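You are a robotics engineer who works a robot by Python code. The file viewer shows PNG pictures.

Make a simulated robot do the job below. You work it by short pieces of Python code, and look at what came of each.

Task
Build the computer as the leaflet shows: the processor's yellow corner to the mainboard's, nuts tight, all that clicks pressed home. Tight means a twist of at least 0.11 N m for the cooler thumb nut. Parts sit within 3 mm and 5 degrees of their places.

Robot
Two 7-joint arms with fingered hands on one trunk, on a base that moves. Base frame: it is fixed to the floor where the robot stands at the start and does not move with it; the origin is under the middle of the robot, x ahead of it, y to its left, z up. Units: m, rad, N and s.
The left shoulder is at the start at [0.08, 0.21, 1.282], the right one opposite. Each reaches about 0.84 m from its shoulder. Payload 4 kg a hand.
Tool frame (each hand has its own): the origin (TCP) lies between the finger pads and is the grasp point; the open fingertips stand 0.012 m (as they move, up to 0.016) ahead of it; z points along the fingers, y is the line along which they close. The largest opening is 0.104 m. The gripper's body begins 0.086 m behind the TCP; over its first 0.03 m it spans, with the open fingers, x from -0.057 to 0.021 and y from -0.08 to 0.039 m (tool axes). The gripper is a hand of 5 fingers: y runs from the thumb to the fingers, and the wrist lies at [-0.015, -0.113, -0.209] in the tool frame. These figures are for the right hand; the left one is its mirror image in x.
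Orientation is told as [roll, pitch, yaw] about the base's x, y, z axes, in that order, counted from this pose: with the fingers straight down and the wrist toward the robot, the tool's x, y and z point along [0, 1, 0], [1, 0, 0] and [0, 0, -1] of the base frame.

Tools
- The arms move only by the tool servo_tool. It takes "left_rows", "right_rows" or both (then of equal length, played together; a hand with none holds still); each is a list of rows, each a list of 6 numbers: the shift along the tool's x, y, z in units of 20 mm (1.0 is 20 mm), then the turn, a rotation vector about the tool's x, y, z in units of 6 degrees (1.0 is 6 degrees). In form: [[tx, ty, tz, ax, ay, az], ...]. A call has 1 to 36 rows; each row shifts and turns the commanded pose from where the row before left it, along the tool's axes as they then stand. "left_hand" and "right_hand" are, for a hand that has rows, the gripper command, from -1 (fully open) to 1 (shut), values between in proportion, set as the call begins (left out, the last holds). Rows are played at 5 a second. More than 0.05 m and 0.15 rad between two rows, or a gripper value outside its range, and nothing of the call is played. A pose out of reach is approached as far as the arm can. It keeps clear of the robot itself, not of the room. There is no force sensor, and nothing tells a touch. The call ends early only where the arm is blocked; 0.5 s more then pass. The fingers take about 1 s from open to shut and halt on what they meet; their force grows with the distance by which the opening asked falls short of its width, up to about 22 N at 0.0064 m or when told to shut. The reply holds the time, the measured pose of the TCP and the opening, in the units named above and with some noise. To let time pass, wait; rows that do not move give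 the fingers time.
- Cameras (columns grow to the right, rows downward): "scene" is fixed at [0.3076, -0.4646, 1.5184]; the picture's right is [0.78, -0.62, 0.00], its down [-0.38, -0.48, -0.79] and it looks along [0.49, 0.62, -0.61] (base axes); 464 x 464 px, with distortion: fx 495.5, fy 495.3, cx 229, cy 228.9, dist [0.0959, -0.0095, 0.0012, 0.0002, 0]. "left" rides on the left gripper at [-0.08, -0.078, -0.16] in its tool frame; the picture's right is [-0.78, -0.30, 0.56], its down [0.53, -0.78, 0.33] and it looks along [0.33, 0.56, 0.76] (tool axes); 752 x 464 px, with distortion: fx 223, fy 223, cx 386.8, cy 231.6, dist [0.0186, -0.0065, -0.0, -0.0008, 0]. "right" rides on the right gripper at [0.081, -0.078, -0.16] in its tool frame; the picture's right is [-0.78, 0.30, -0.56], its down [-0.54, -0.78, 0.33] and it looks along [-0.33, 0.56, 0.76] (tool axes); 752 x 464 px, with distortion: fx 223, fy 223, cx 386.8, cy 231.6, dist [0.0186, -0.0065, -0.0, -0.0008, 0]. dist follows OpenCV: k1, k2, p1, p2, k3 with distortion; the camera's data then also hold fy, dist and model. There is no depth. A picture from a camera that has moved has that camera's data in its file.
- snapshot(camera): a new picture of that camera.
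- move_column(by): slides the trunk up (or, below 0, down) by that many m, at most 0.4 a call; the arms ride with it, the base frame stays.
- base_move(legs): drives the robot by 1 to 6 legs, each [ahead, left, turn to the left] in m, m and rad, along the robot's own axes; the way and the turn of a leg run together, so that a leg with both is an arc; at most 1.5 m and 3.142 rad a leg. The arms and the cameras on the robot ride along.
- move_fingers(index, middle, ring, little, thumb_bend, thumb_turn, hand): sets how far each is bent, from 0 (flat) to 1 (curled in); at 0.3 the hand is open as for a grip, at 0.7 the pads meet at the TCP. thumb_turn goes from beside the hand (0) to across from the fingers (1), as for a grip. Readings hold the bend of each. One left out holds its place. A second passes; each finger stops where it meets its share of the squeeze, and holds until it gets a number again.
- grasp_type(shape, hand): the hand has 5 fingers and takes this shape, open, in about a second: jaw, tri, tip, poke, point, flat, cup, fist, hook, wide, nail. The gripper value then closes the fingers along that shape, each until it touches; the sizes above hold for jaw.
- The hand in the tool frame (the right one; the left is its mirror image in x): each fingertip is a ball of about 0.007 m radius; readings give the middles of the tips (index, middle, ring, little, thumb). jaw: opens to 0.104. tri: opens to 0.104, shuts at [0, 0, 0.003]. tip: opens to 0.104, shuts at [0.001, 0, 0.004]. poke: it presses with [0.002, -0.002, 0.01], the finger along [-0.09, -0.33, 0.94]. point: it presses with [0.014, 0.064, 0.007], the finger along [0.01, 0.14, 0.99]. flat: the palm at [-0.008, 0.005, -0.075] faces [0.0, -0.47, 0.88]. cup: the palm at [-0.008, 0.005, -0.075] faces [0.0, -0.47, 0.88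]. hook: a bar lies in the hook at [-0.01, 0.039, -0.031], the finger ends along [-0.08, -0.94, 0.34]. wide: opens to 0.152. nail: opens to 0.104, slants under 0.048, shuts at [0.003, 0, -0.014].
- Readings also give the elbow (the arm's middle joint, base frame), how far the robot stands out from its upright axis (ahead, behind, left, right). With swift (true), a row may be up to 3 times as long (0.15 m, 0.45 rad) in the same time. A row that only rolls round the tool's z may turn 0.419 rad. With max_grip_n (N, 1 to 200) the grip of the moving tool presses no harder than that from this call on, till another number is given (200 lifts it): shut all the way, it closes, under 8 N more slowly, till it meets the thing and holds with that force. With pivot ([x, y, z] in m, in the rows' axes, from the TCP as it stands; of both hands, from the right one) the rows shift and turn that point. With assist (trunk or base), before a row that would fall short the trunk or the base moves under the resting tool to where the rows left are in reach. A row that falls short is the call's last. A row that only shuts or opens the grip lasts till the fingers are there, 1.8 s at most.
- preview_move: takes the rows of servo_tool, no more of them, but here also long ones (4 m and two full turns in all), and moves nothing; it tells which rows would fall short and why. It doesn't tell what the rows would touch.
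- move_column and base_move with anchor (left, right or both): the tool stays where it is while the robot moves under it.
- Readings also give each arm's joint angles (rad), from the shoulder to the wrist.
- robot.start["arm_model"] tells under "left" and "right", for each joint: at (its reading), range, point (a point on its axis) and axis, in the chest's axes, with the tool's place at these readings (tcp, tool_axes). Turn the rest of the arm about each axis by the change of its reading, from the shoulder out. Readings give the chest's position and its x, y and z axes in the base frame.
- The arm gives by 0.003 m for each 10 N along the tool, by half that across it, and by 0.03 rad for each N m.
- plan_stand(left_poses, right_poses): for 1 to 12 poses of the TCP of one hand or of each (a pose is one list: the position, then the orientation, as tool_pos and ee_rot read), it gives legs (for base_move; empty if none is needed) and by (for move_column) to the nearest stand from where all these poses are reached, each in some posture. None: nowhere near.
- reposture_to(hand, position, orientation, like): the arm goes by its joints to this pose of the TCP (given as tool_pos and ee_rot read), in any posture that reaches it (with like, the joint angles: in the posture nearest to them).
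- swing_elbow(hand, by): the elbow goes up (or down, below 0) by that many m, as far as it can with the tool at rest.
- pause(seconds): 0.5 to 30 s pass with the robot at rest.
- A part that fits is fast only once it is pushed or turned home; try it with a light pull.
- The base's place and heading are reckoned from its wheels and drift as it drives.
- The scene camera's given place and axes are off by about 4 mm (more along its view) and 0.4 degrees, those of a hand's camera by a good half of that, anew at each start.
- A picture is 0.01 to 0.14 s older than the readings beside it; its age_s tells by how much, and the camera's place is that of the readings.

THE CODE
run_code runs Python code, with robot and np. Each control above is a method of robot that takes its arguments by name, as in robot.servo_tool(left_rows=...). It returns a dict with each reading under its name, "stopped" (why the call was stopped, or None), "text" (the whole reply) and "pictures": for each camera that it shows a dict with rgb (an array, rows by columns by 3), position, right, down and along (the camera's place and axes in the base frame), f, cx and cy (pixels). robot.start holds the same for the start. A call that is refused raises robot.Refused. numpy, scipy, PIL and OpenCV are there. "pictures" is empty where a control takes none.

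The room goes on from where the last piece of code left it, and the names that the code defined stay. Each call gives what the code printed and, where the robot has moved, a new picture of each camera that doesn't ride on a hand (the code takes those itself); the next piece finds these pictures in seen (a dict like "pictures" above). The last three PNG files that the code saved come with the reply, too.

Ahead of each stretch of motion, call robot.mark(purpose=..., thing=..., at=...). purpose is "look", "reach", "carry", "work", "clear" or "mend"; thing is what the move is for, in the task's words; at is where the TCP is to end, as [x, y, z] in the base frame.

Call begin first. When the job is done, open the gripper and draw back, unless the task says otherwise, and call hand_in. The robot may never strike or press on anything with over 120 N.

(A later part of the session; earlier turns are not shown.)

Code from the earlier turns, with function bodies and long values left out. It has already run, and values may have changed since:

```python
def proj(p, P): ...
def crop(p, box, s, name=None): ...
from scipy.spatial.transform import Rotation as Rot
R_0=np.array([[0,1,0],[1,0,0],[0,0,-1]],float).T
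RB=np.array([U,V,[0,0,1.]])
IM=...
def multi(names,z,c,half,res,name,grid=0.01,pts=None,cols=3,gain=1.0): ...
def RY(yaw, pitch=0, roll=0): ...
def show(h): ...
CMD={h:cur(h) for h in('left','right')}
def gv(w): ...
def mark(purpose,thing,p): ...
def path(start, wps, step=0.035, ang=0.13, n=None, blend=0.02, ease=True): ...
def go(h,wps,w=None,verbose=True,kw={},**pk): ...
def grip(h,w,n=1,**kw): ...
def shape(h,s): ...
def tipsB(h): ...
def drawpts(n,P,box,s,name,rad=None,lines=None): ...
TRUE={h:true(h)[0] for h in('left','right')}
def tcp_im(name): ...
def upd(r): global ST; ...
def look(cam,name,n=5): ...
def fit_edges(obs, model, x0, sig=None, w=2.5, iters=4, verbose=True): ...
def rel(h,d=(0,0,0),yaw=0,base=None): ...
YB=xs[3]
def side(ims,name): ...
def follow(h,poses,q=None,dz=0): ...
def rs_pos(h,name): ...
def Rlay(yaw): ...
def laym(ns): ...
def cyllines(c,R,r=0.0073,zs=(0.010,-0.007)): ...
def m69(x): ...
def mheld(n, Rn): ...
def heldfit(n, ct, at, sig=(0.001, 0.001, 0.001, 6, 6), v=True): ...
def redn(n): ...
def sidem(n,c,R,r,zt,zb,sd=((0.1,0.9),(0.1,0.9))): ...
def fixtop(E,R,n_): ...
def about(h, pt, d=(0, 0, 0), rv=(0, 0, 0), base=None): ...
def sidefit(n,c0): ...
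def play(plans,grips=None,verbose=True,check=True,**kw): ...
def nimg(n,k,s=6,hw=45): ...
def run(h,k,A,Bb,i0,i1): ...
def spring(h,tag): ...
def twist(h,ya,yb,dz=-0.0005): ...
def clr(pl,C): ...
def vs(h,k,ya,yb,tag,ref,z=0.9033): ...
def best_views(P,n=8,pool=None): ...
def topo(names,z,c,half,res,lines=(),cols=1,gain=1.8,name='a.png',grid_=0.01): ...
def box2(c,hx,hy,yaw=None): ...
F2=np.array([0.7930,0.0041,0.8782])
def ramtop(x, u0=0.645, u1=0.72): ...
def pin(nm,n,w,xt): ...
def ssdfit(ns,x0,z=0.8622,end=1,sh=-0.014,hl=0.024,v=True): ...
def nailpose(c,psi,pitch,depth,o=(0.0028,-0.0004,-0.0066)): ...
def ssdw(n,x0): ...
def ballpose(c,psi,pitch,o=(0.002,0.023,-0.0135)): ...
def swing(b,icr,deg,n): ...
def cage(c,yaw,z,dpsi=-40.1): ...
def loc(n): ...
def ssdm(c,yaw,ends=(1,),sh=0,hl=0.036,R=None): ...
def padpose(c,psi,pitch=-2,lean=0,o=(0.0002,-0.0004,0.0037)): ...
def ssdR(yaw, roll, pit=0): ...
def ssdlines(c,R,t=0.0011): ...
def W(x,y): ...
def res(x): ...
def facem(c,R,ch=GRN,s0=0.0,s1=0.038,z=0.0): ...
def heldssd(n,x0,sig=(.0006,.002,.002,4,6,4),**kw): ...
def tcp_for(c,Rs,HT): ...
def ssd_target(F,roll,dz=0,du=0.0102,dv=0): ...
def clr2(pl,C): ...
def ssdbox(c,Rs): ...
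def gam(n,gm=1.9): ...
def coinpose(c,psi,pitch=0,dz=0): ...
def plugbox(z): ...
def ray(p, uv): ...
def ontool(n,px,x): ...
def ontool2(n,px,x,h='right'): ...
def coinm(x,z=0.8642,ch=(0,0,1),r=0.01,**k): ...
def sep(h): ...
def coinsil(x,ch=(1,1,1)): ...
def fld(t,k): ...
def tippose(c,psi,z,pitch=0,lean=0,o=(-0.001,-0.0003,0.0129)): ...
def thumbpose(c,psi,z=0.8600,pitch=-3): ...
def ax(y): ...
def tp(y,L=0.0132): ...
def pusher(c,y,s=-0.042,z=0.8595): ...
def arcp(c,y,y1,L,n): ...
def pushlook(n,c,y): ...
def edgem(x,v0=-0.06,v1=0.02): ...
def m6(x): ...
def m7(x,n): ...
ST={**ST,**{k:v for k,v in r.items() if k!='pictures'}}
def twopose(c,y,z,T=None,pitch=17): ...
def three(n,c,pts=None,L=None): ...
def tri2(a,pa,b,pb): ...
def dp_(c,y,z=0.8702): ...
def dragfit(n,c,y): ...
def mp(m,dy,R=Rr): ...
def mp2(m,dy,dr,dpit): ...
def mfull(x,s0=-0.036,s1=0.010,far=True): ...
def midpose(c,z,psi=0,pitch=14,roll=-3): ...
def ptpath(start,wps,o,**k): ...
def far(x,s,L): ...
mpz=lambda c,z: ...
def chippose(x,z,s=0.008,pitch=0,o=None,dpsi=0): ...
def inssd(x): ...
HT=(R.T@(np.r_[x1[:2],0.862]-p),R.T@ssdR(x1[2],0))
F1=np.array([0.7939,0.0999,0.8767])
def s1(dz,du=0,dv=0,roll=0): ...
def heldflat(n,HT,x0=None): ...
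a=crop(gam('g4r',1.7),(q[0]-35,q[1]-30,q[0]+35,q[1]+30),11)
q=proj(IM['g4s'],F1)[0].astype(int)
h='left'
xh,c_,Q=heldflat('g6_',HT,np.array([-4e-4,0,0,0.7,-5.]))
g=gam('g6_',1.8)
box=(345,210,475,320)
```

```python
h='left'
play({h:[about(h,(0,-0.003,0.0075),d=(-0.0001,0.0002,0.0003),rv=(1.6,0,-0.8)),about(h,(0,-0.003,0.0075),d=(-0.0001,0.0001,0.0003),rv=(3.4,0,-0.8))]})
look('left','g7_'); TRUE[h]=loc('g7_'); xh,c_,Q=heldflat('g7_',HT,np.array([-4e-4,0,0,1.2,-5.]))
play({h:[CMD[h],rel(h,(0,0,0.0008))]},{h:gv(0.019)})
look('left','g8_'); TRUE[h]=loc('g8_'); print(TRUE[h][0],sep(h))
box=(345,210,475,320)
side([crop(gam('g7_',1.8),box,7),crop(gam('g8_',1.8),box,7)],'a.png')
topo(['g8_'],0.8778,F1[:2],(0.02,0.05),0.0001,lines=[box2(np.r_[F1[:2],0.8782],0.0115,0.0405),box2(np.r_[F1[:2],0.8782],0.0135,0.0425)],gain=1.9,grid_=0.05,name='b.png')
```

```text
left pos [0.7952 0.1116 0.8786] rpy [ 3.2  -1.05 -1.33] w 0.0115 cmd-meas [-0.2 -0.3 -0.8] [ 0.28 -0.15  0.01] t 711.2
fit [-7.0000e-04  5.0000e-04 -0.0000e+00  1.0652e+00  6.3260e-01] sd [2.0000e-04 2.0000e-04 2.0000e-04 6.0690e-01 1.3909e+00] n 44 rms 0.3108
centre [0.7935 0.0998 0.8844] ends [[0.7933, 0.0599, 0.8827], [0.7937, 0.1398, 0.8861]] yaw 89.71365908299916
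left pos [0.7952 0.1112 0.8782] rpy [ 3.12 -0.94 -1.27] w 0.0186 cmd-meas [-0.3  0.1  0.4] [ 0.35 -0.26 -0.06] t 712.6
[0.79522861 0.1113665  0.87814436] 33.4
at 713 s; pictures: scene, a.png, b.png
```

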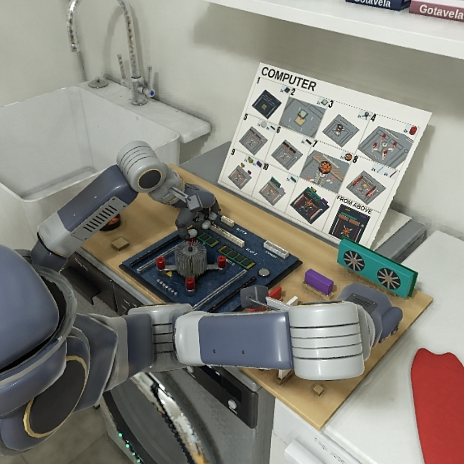

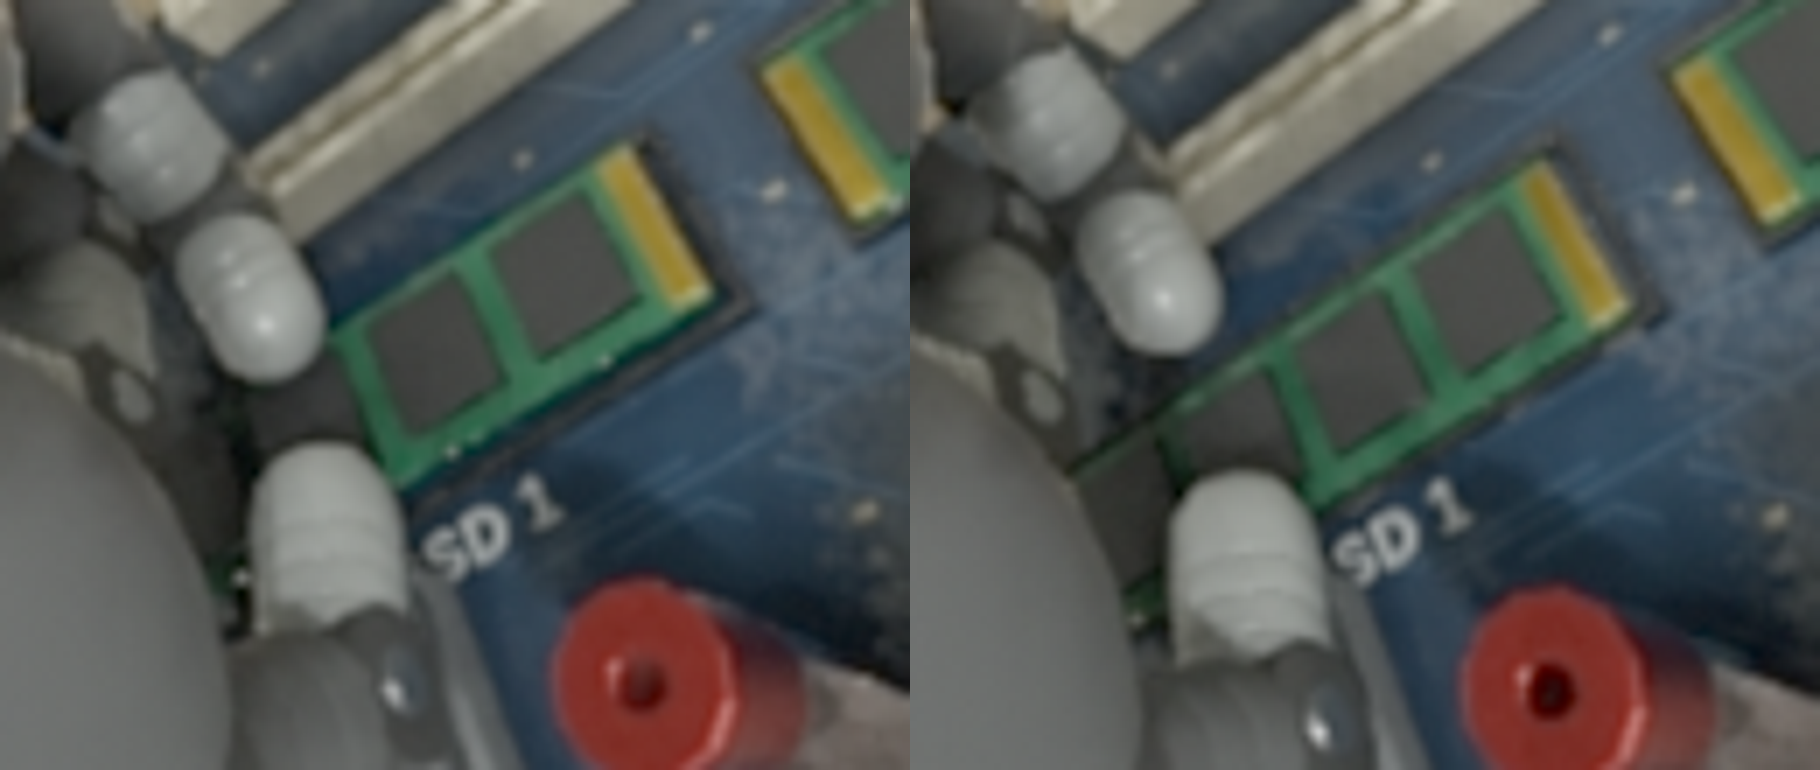

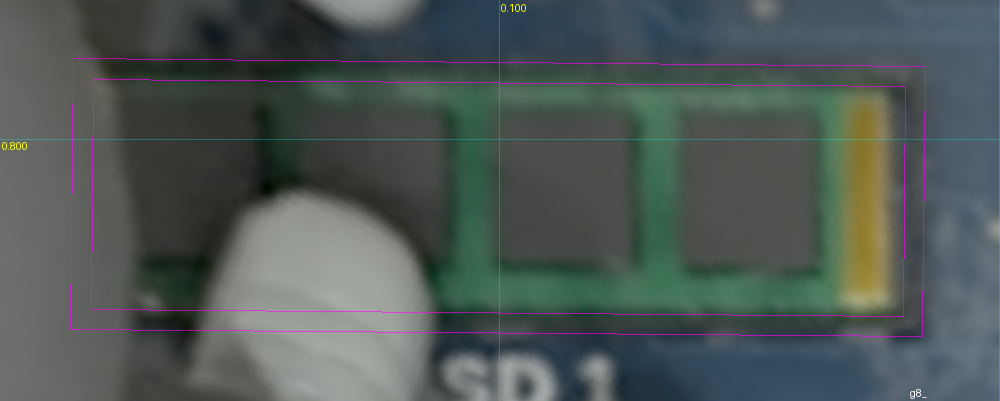

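```python
h='left'
rs_pos(h,'g8_')
def npose(v,z,psi=-80): R=RY(psi,-1); return (np.array([F1[0],v,z])-R@np.array([-0.003,-0.001,-0.0062]),R)
mark('work','SSD',npose(0.1,0.872)[0])
pp=path(CMD[h],[rel(h,(0,0,0.006),-8),npose(0.1035,0.889)],ang=0.14,blend=0.004)+[npose(0.1035,z) for z in (0.8845,0.8812,0.8795)]+[npose(v,0.8792) for v in (0.1020,0.1003)]
print(follow(h,pp))
play({h:pp},{h:1.0},max_grip_n=200)
look('left','g9_'); TRUE[h]=loc('g9_'); print(TRUE[h][0],sep(h),np.array(ST['left_fingertips'])[[0,4]].tolist())
topo(['g9_','g8_'],0.8778,F1[:2],(0.02,0.05),0.0001,lines=[box2(np.r_[F1[:2],0.8782],0.0115,0.0405),box2(np.r_[F1[:2],0.8782],0.0135,0.0425)],gain=1.9,grid_=0.05,name='b.png')
```

```text
resync [ 0.3  0.1 -0.5]
('.................', array([ 0.06,  0.86, -0.2 ,  1.1 ,  0.8 , -1.69, -1.1 ]), array([0.5224, 0.2569, 0.9521]))
left pos [0.7975 0.1004 0.8751] rpy [ -0.16  -0.96 -80.23] w 0.0 cmd-meas [-0.5 -0.7 -2.1] [-0.01 -0.16  0.24] t 716.3
[0.79697642 0.10096936 0.87454749] 9.1 [[-0.0029, 0.0026, -0.0141], [-0.0035, -0.0064, -0.0155]]
at 716 s; pictures: scene, b.png
```

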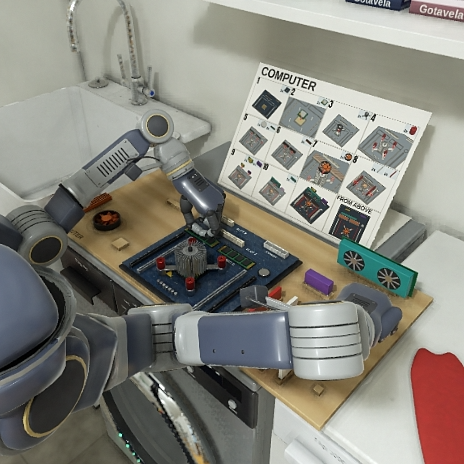

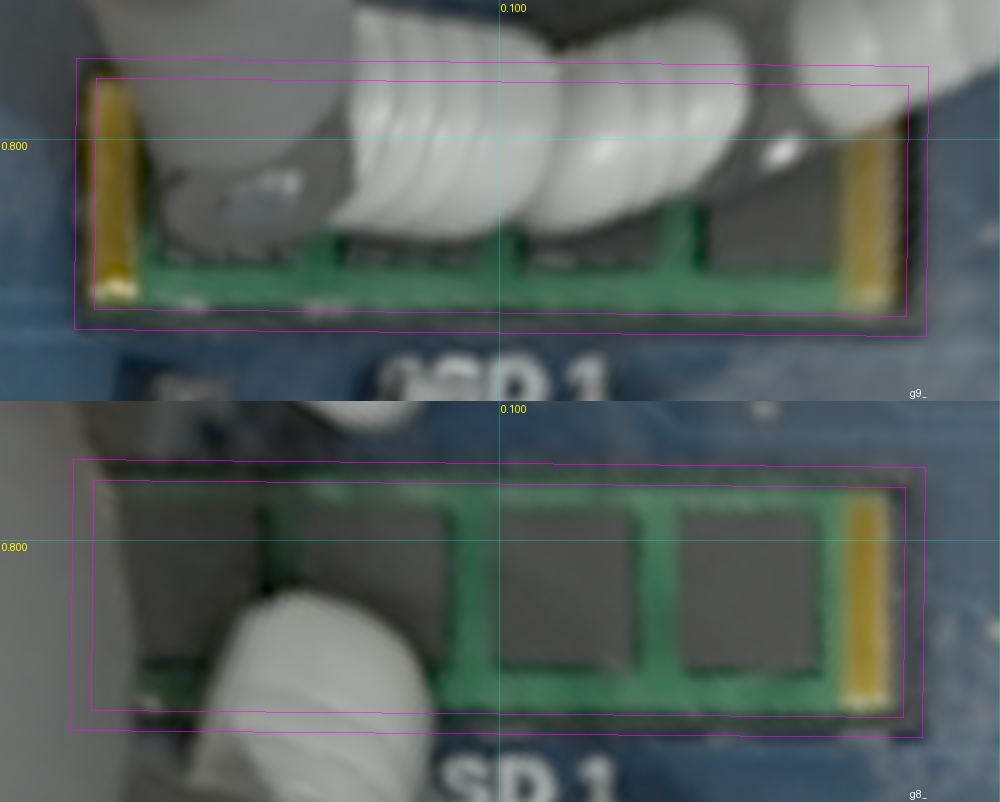

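```python
h='left'
play({h:[rel(h,(0,-0.0015,0.0005)),rel(h,(0,-0.0035,0.0005))]})
look('left','g10_'); TRUE[h]=loc('g10_'); print(TRUE[h][0],sep(h),np.array(ST['left_fingertips'])[[0,4]].tolist())
topo(['g10_','g9_'],0.8778,F1[:2],(0.02,0.05),0.0001,lines=[box2(np.r_[F1[:2],0.8782],0.0115,0.0405),box2(np.r_[F1[:2],0.8782],0.0135,0.0425)],gain=1.9,grid_=0.05,name='b.png')
```

```text
left pos [0.797  0.0963 0.8737] rpy [ -0.27  -0.92 -80.27] w 0.0 cmd-meas [ 0.1 -0.1 -0.2] [-0.03 -0.28  0.27] t 717.0
[0.79693386 0.09708322 0.8735228 ] 9.1 [[-0.0029, 0.0026, -0.0141], [-0.0012, -0.0063, -0.0149]]
at 717 s; pictures: scene, b.png
```

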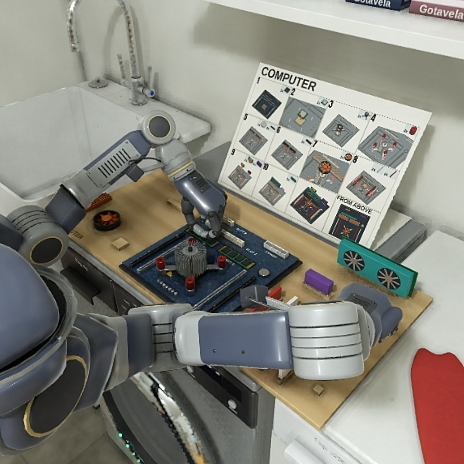

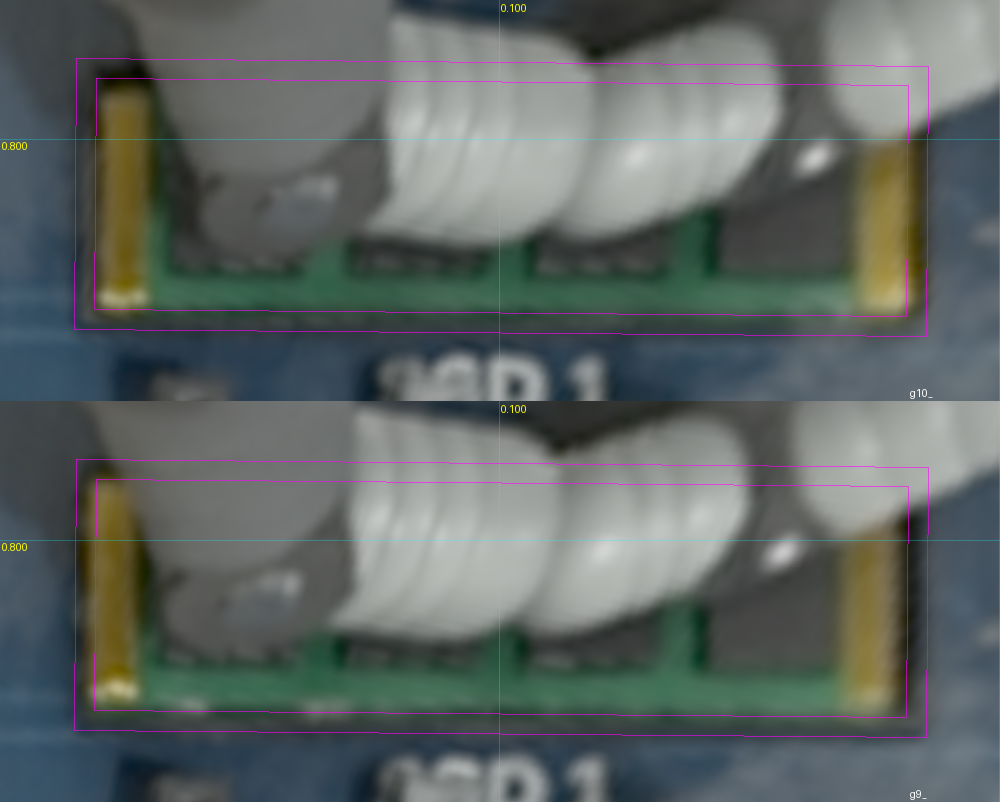

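```python
h='left'
play({h:[rel(h,(0,0.0005,z)) for z in (-0.002,-0.005,-0.008,-0.0092,-0.0092)]})
look('left','g11_'); TRUE[h]=loc('g11_'); print(TRUE[h][0],sep(h),np.array(ST['left_fingertips'])[[0,4]].tolist())
mark('clear','SSD',CMD[h][0]+[0,0,0.05])
go(h,[rel(h,(0,0.004,0.05))],n=4)
look('left','g12_'); TRUE[h]=loc('g12_')
topo(['g11_','g12_'],0.8778,F1[:2],(0.02,0.05),0.0001,lines=[box2(np.r_[F1[:2],0.8782],0.0115,0.0405),box2(np.r_[F1[:2],0.8782],0.0135,0.0425)],gain=1.9,grid_=0.05,name='b.png')
ns=['L34','L35','L11','L81','L10','L5']
multi(ns,0.871,(0.722,0.375),(0.052,0.035),0.00014,'a.png',gain=1.3,cols=3)
for n in ns: d=np.array([0.722,0.38,0.871])-IM[n]['position']; print(n,np.round(d[:2]/-d[2],2))
```

```text
left pos [0.7976 0.0971 0.8738] rpy [ 5.000e-02 -1.440e+00 -8.022e+01] w 0.0 cmd-meas [-0.6 -0.4 -9.5] [0.42 0.12 0.22] t 718.1
[0.79737692 0.09663698 0.87292924] 10.6 [[-0.0046, 0.0035, -0.0151], [-0.0025, -0.0068, -0.0165]]
left pos [0.7975 0.1006 0.9147] rpy [ -0.25  -0.96 -80.23] w 0.0 cmd-meas [-0.5  0.2 -0.4] [ 0.   -0.25  0.24] t 719.3
L34 [0.11 0.  ]
L35 [ 0.08 -0.  ]
L11 [-0.12  0.82]
L81 [ 0.34 -0.38]
L10 [-0.1   0.69]
L5 [0.81 1.45]
at 719 s; pictures: scene, b.png, a.png
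```

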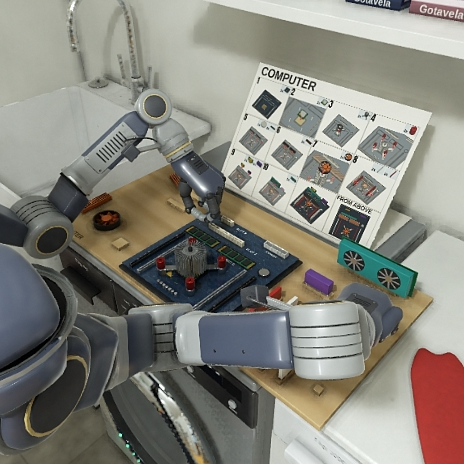

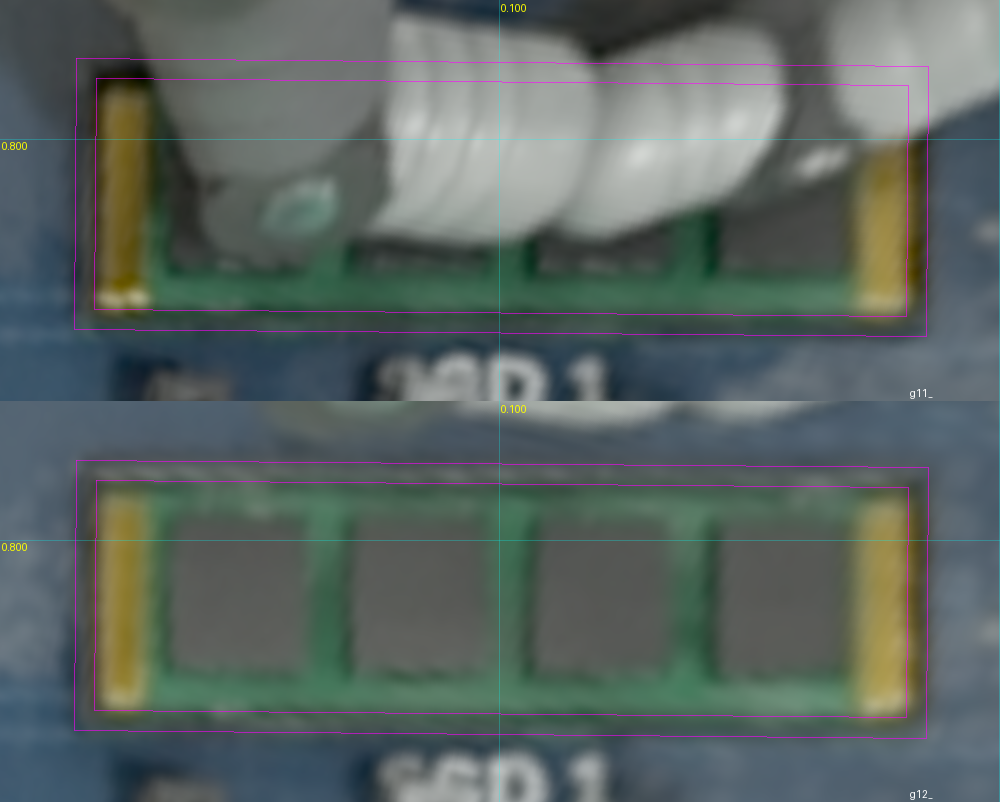

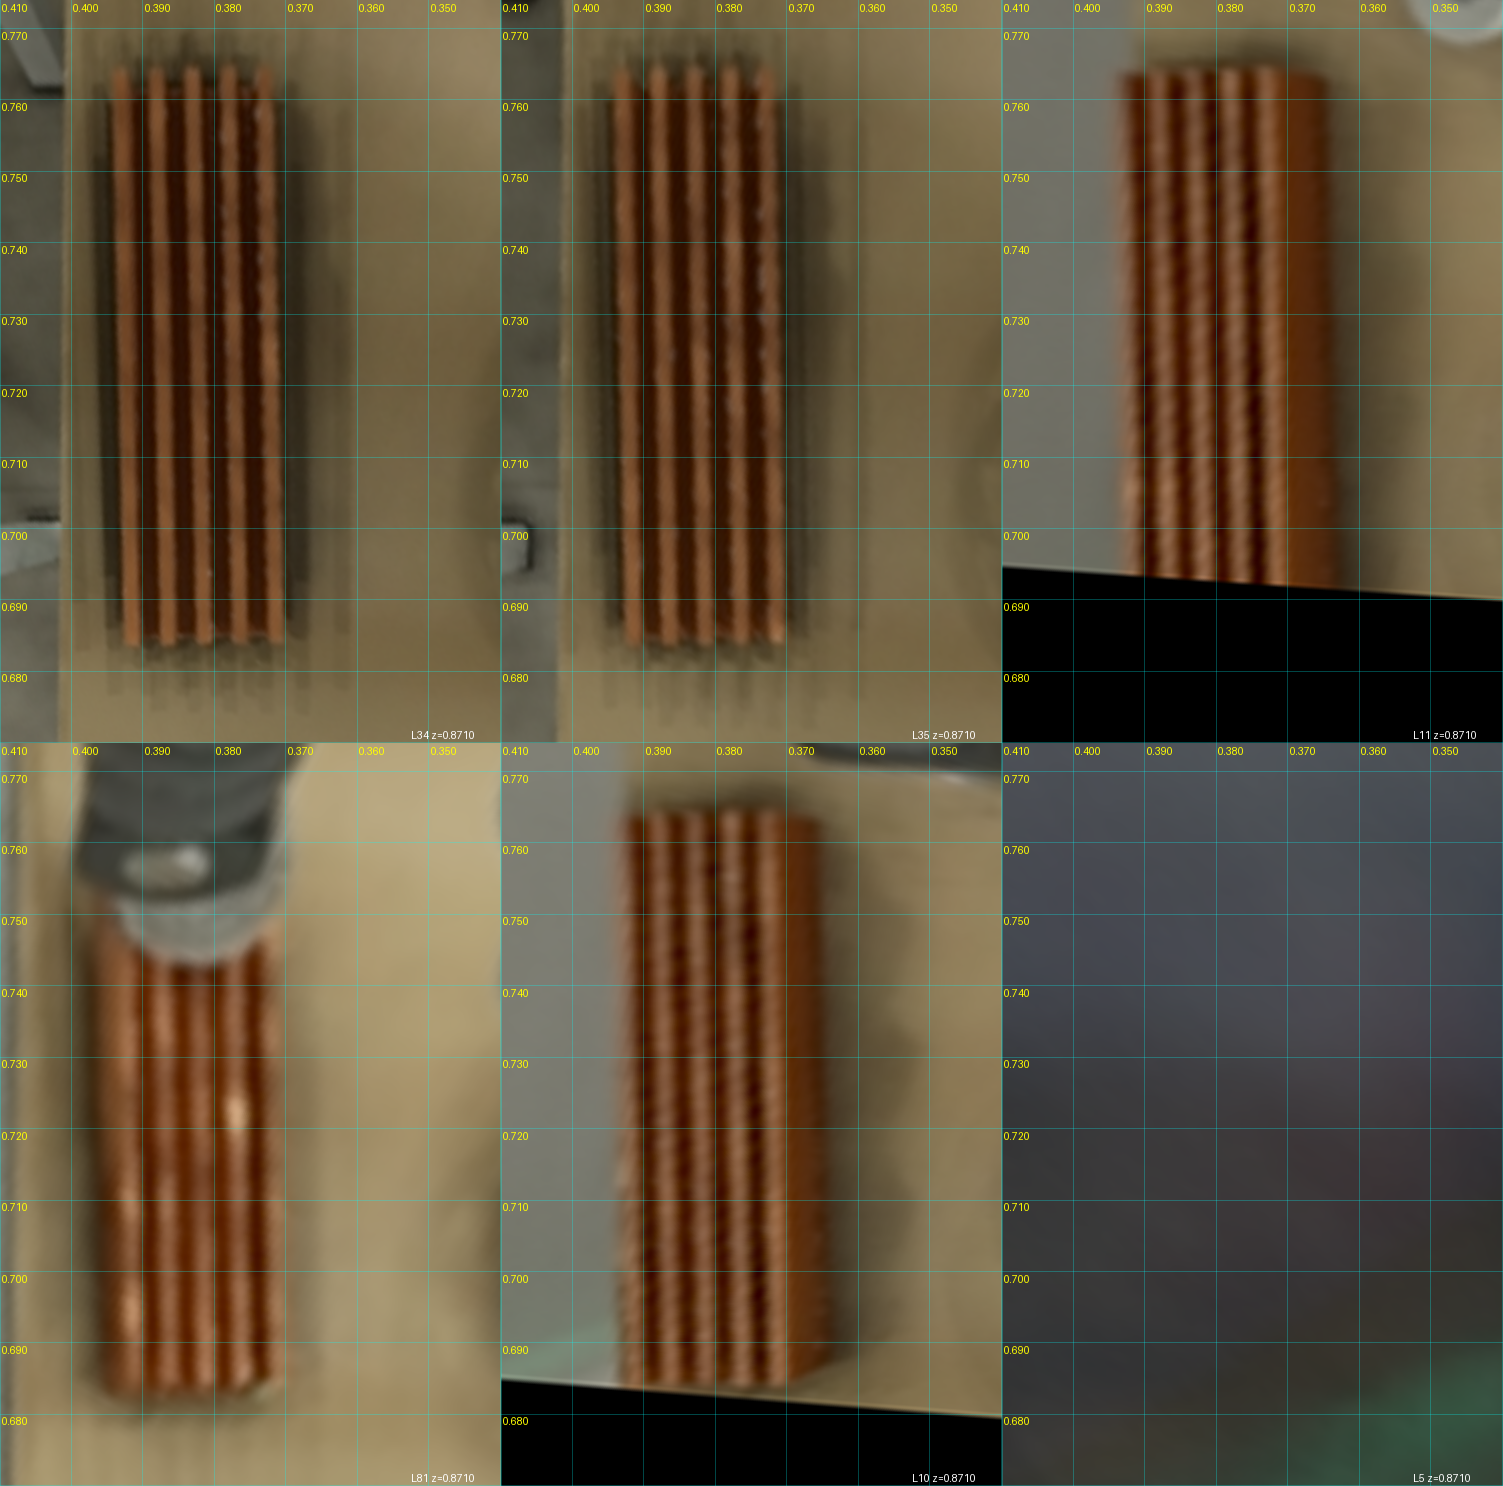

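```python
h='left'
H1=np.array([0.7242,0.3822,1.1])
def hspose(x,s,z,psi=None,pitch=0):
    R=RY(x[2]-90 if psi is None else psi,pitch); return (np.r_[x[:2]+s*ax(x[2]),z]-R@np.array([0,-0.0005,0.0129]),R)
mark('reach','heat sink',hspose(H1,0.007,0.8612)[0])
z0=ST['chest position'][2]
r=upd(robot.move_column(by=0.12,anchor='left')); CMD['right']=(CMD['right'][0]+[0,0,ST['chest position'][2]-z0],CMD['right'][1]); show('left'); show('right')
go(h,[rel(h,(-0.004,0.02,0.025)),hspose(H1,0.007,0.925)],blend=0.015)
shape(h,'tri')
play({h:[CMD[h]]+path(CMD[h],[hspose(H1,0.007,0.879)],n=4)},{h:gv(0.034)})
look('left','h0'); TRUE[h]=loc('h0'); print(TRUE[h][0],np.round(tipsB(h)[[0,1,4]],4),RB@np.array(ST['left_elbow']))
CU=(1,-1,0)
def hsm(x,z=0.871,s0=-0.036,s1=0.0,end=-1,sides=(1,-1)):
    R=ssdR(x[2],0); c=np.array([x[0],x[1],z]); ex,ey=R[:,0],R[:,1]
    return [(c+ey*k*0.011+ex*s0,c+ey*k*0.011+ex*s1,CU,ey*k) for k in sides]+[(c+ex*end*0.04-ey*0.009,c+ex*end*0.04+ey*0.009,CU,ex*end)]
topo(['h0'],0.871,H1[:2],(0.052,0.04),0.00013,lines=[ssdbox(np.r_[H1[:2],0.871],ssdR(H1[2],0))],gain=1.3)
```

```text
left pos [0.7975 0.1002 0.9139] rpy [ -0.25  -0.93 -80.27] w 0.0 cmd-meas [-0.4  0.5  0.4] [-0.02 -0.26  0.27] t 721.6
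right pos [ 0.6981 -0.3     1.0834] rpy [  0.14 -15.23  10.2 ] w 0.0254 cmd-meas [ 1.9 -0.   3.6] [-0.17  0.2  -0.23] t 721.6
left pos [0.7318 0.3814 0.9374] rpy [-8.000e-02  1.000e-01 -8.882e+01] w 0.0 cmd-meas [-0.6  0.5  0.5] [-0.09 -0.08 -0.08] t 724.8
left tri [0.33, 0.37, 0.96, 0.98, 0.34, 0.98] [[-0.0082, 0.0538, 0.0042], [0.0097, 0.0504, 0.0039], [0.025, -0.0073, -0.0562], [0.0363, -0.0079, -0.0648], [0.0, -0.0548, 0.0024]] 0.0933
left pos [0.7318 0.3819 0.8909] rpy [-3.200e-01 -8.000e-02 -8.886e+01] w 0.0351 cmd-meas [-0.6 -0.1  1. ] [ 0.09 -0.32 -0.04] t 728.1
[0.73127134 0.38201044 0.89104878] [[0.7222 0.3575 0.8876]
 [0.7409 0.359  0.8876]
 [0.7307 0.4075 0.8879]] [0.47357254 0.3640342  1.0617    ]
at 728 s; pictures: scene, a.png
```

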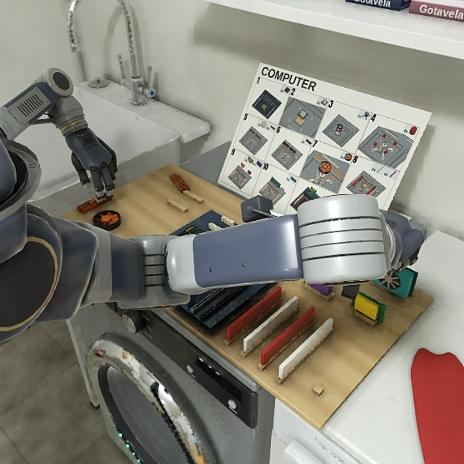

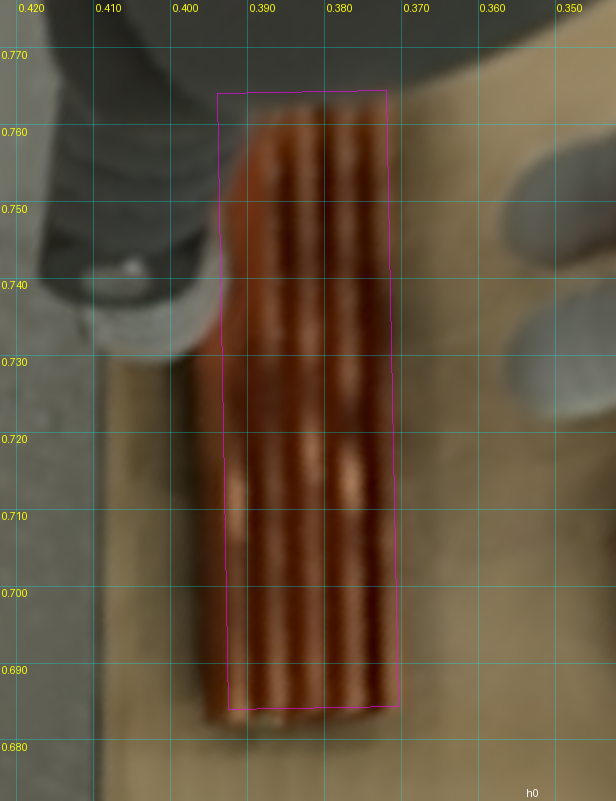

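```python
h='left'
rs_pos(h,'h0')
P=hspose(H1,0.007,0.8613)
go(h,[P],n=3)
grip(h,0,max_grip_n=12)
look('left','h1'); TRUE[h]=loc('h1'); print(TRUE[h][0],np.round(tipsB(h)[[0,1,4]],4),ST['left_gripper_width'])
mark('carry','heat sink',(0.793,0.011,0.893))
play({h:[rel(h,(0,0,z)) for z in (0.003,0.010)]})
look('left','h2'); TRUE[h]=loc('h2'); print(TRUE[h][0],np.array(ST['left_fingertips'])[[0,1,4]].tolist(),ST['left_gripper_width'])
box=(335,205,465,325)
side([crop(gam('h1',1.5),box,7),crop(gam('h2',1.5),box,7)],'a.png')
```

```text
resync [ 0.1  0.2 -0.9]
left pos [0.7309 0.3812 0.8748] rpy [ -0.18  -0.15 -88.77] w 0.0351 cmd-meas [ 0.3  0.6 -0.6] [ 0.15 -0.18 -0.13] t 729.3
left pos [0.7312 0.3813 0.8748] rpy [ -0.18  -0.15 -88.76] w 0.0182 cmd-meas [-0.   0.5 -0.6] [ 0.15 -0.17 -0.14] t 730.8
[0.73110371 0.38185879 0.87391386] [[0.7229 0.3687 0.8701]
 [0.7404 0.3674 0.8702]
 [0.7305 0.4015 0.8722]] 0.0182
left pos [0.7315 0.3817 0.8848] rpy [ -0.19  -0.16 -88.71] w 0.0177 cmd-meas [-0.3  0.2 -0.6] [ 0.16 -0.19 -0.18] t 731.8
[0.73094603 0.38117037 0.88396237] [[-0.0085, 0.013, 0.0039], [0.0092, 0.0129, 0.003], [-0.0002, -0.0197, 0.0017]] 0.0177
at 732 s; pictures: scene, a.png
```

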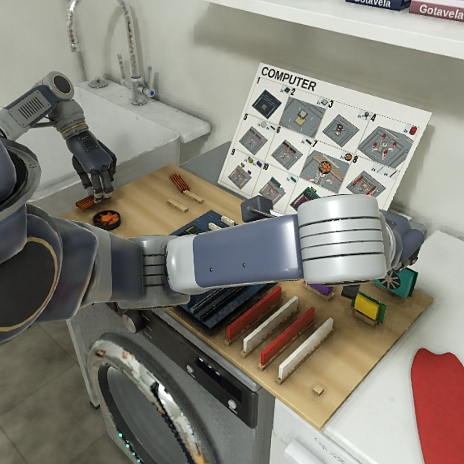

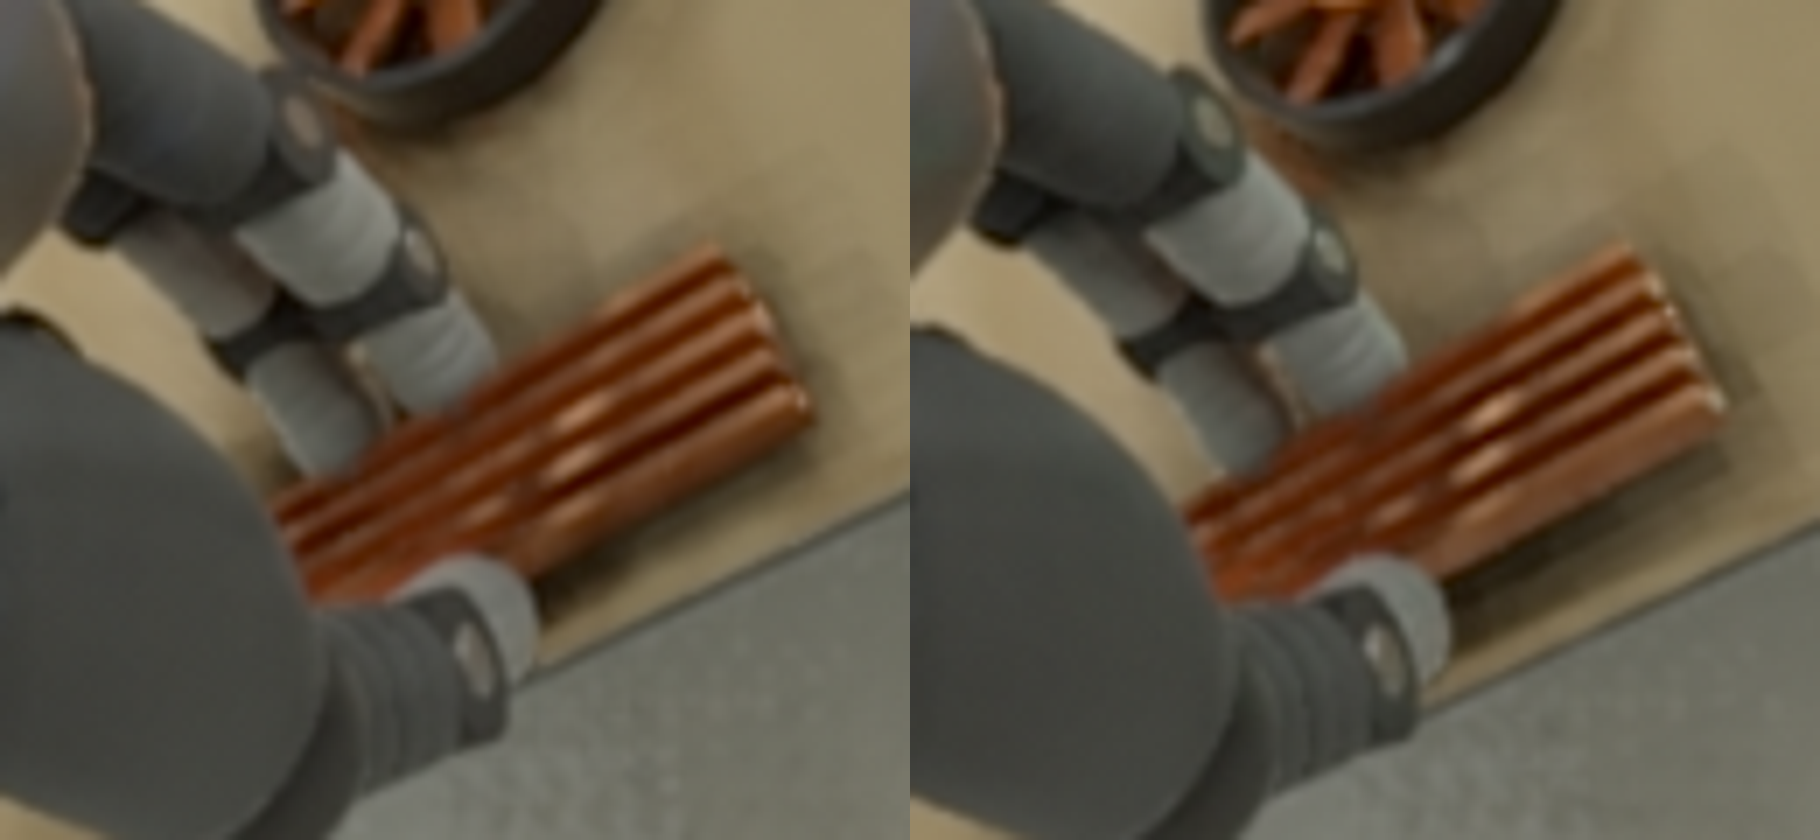

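```python
h='left'
def hsheld(n,HT,sig=(.001,.001,.0003,1.5,2,3),zb=None):
    p,R=tcp_im(n); c=p+R@HT[0]; Rs=R@HT[1]
    def pose(x): return c+Rs@np.array(x[:3]),Rs@Rot.from_euler('ZYX',x[3:6],degrees=True).as_matrix()
    def m(x):
        c_,Q=pose(x); ex,ey,ez=Q.T
        return [(c_-ey*0.011-ex*0.038,c_-ey*0.011-ex*0.012,CU,-ey),(c_+ey*0.011-ez*0.0098-ex*0.038,c_+ey*0.011-ez*0.0098-ex*0.008,CU,ey),(c_-ex*0.04-ez*0.0098-ey*0.009,c_-ex*0.04-ez*0.0098+ey*0.009,CU,-ex)]
    x=fit_edges([n],m,np.zeros(6),sig,w=2.5,iters=6); c_,Q=pose(x)
    print('top centre',np.round(c_,4),'ypr',np.round(Rot.from_matrix(Q).as_euler('ZYX',degrees=True),2))
    return (R.T@(c_-p),R.T@Q),c_,Q
def hslines(c,Q): return [ssdbox(c,Q),ssdbox(c-Q[:,2]*0.0098,Q)]
p,R=tcp_im('h1'); HT0=(R.T@(np.array([0.7242,0.3848,0.871])-p),R.T@ssdR(1.1,0))
HT,c_,Q=hsheld('h2',HT0); print(HT[0])
gam('h2',1.5); a=drawpts('_g',None,(335,205,465,325),7,None,lines=hslines(c_,Q))
def hst(F,dz): return tcp_for(np.array([F[0],F[1],0.8797+0.0098+dz]),ssdR(90+YB,0),HT)
T=hst(F2,0.008); p0=CMD[h][0]
pp=path(CMD[h],[((p0[0]+0.004,p0[1]-0.012,0.915),CMD[h][1]),((0.795,0.19,0.928),RY(-8)),((T[0][0]+0.002,T[0][1]+0.008,0.926),T[1]),T],step=0.032,blend=0.012)
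print(len(pp),follow(h,pp))
play({h:pp})
look('left','h3'); TRUE[h]=loc('h3'); print(TRUE[h][0],np.array(ST['left_fingertips'])[[0,1,4]].tolist(),ST['left_gripper_width'])
HT2,c_,Q=hsheld('h3',HT); print(HT2[0])
gam('h3',1.7); side([a,drawpts('_g',None,(335,205,465,325),7,None,lines=hslines(c_,Q)+[box2(np.r_[F2[:2],0.8782],0.0135,0.0425)])],'a.png')
```

```text
fit [ 1.000e-04  2.000e-04  2.000e-04 -1.250e+00  2.374e+00 -1.873e-01] sd [1.0000e-04 3.0000e-04 3.0000e-04 5.8530e-01 1.1563e+00 2.6267e+00] n 41 rms 0.185
top centre [0.7242 0.3843 0.8812] ypr [-0.14  2.4  -0.18]
[-0.00672161 -0.0032525   0.00276534]
21 ('.....................', array([-0.34,  0.6 , -0.32,  1.23, -0.24, -1.3 ,  0.67]), array([0.4567, 0.1951, 1.0243]))
left pos [0.7958 0.0097 0.9009] rpy [2.26 0.2  0.48] w 0.0177 cmd-meas [ 0.4  1.  -0.3] [-0.01 -0.19  0.32] t 737.0
[0.79546134 0.01012832 0.90016756] [[-0.0085, 0.013, 0.0039], [0.0092, 0.0129, 0.003], [-0.0002, -0.0197, 0.0017]] 0.0177
fit [-1.2000e-03 -3.0000e-04  2.0000e-04 -1.0852e+00  2.1879e+00 -6.6400e-02] sd [2.0000e-04 3.0000e-04 3.0000e-04 6.3410e-01 1.1655e+00 2.7329e+00] n 38 rms 0.2102
top centre [0.7925 0.0023 0.8973] ypr [88.04  2.17  0.13]
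[-0.00788404 -0.00302713  0.00253665]
at 737 s; pictures: scene, a.png
```

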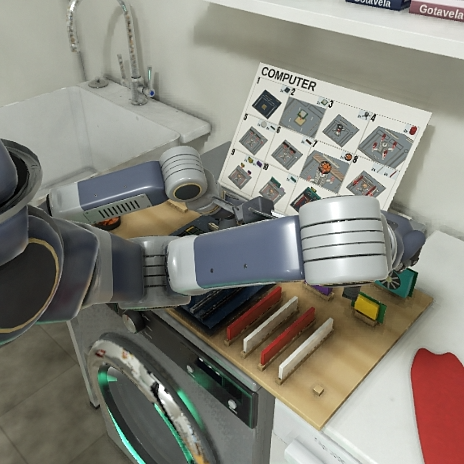

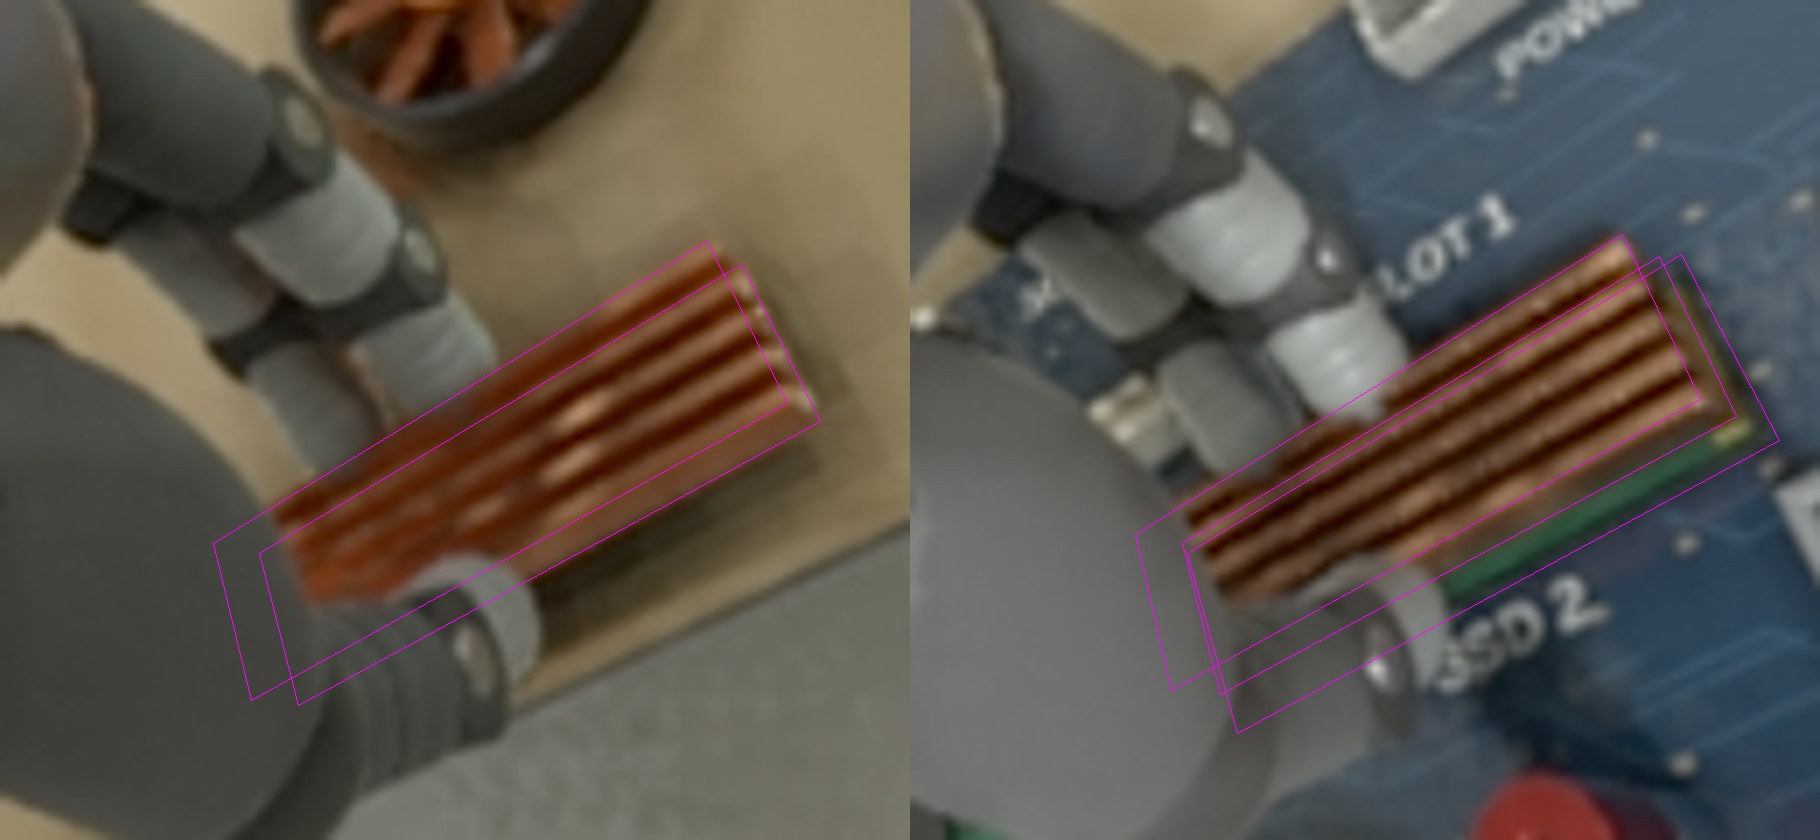

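```python
h='left'
HT,c_,Q=hsheld('h1',HT0,sig=(.001,.001,.0001,1.5,.05,.05)); print(HT[0])
HTb,c_,Q=hsheld('h2',HT,sig=(.001,.001,.0001,1.5,.05,.05)); print(HTb[0])
HTc,c_,Q=hsheld('h3',HT,sig=(.001,.001,.0001,1.5,.05,.05)); print(HTc[0])
HT=(np.mean([HT[0],HTb[0],HTc[0]],0),Rot.from_matrix([HT[1],HTb[1],HTc[1]]).mean().as_matrix())
rs_pos(h,'h3')
T=hst(F2,0.0015); print(T[0]-CMD[h][0],Rot.from_matrix(T[1]@R_0.T).as_euler('xyz',degrees=True))
go(h,[T],n=3)
look('left','h4'); TRUE[h]=loc('h4'); print(TRUE[h][0]-CMD[h][0])
HT2,c_,Q=hsheld('h4',HT,sig=(.001,.001,.0001,1.5,.05,.05))
g=gam('h4',1.8); side([crop(g,(335,205,465,325),7),drawpts('_g',None,(335,205,465,325),7,None,lines=hslines(np.r_[F2[:2],0.8895+0.0015],ssdR(90+YB,0)))],'a.png')
```

```text
fit [ 2.000e-04 -5.000e-04 -0.000e+00 -7.716e-01  1.000e-04  1.000e-04] sd [1.000e-04 2.000e-04 1.000e-04 3.309e-01 5.000e-02 5.000e-02] n 41 rms 0.1522
top centre [0.7245 0.3843 0.871 ] ypr [0.33 0.   0.  ]
[-0.00658956 -0.00261246  0.00292509]
fit [-0.0002  0.0004  0.      0.1295  0.0038  0.0003] sd [1.000e-04 2.000e-04 1.000e-04 3.819e-01 5.000e-02 5.000e-02] n 41 rms 0.2162
top centre [0.7241 0.384  0.8811] ypr [0.47 0.03 0.01]
[-0.00674229 -0.00301942  0.00289739]
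fit [-1.100e-03  4.000e-04  0.000e+00  8.082e-01  5.200e-03  2.000e-04] sd [1.000e-04 2.000e-04 1.000e-04 4.564e-01 5.000e-02 5.000e-02] n 37 rms 0.2686
top centre [0.7925 0.0026 0.897 ] ypr [90.39 -2.4   0.33]
[-0.00763959 -0.00304331  0.00289144]
resync [-0.7 -0.6 -0.4]
[ 0.00042212  0.0009693  -0.0062719 ] [-0.12615187 -0.12728873  0.01511771]
left pos [0.7973 0.011  0.8948] rpy [-0.4   0.12  0.13] w 0.0177 cmd-meas [-1.5  0.1 -0.9] [ 0.28 -0.24 -0.12] t 738.0
[6.36708096e-04 6.10235603e-05 9.96053457e-04]
fit [-4.0000e-04  1.0000e-04  0.0000e+00 -1.1444e+00  2.5000e-03 -2.0000e-04] sd [1.000e-04 2.000e-04 1.000e-04 3.623e-01 5.000e-02 5.000e-02] n 40 rms 0.2405
top centre [0.7936 0.0038 0.8921] ypr [88.39  0.21  0.24]
at 738 s; pictures: scene, a.png
```

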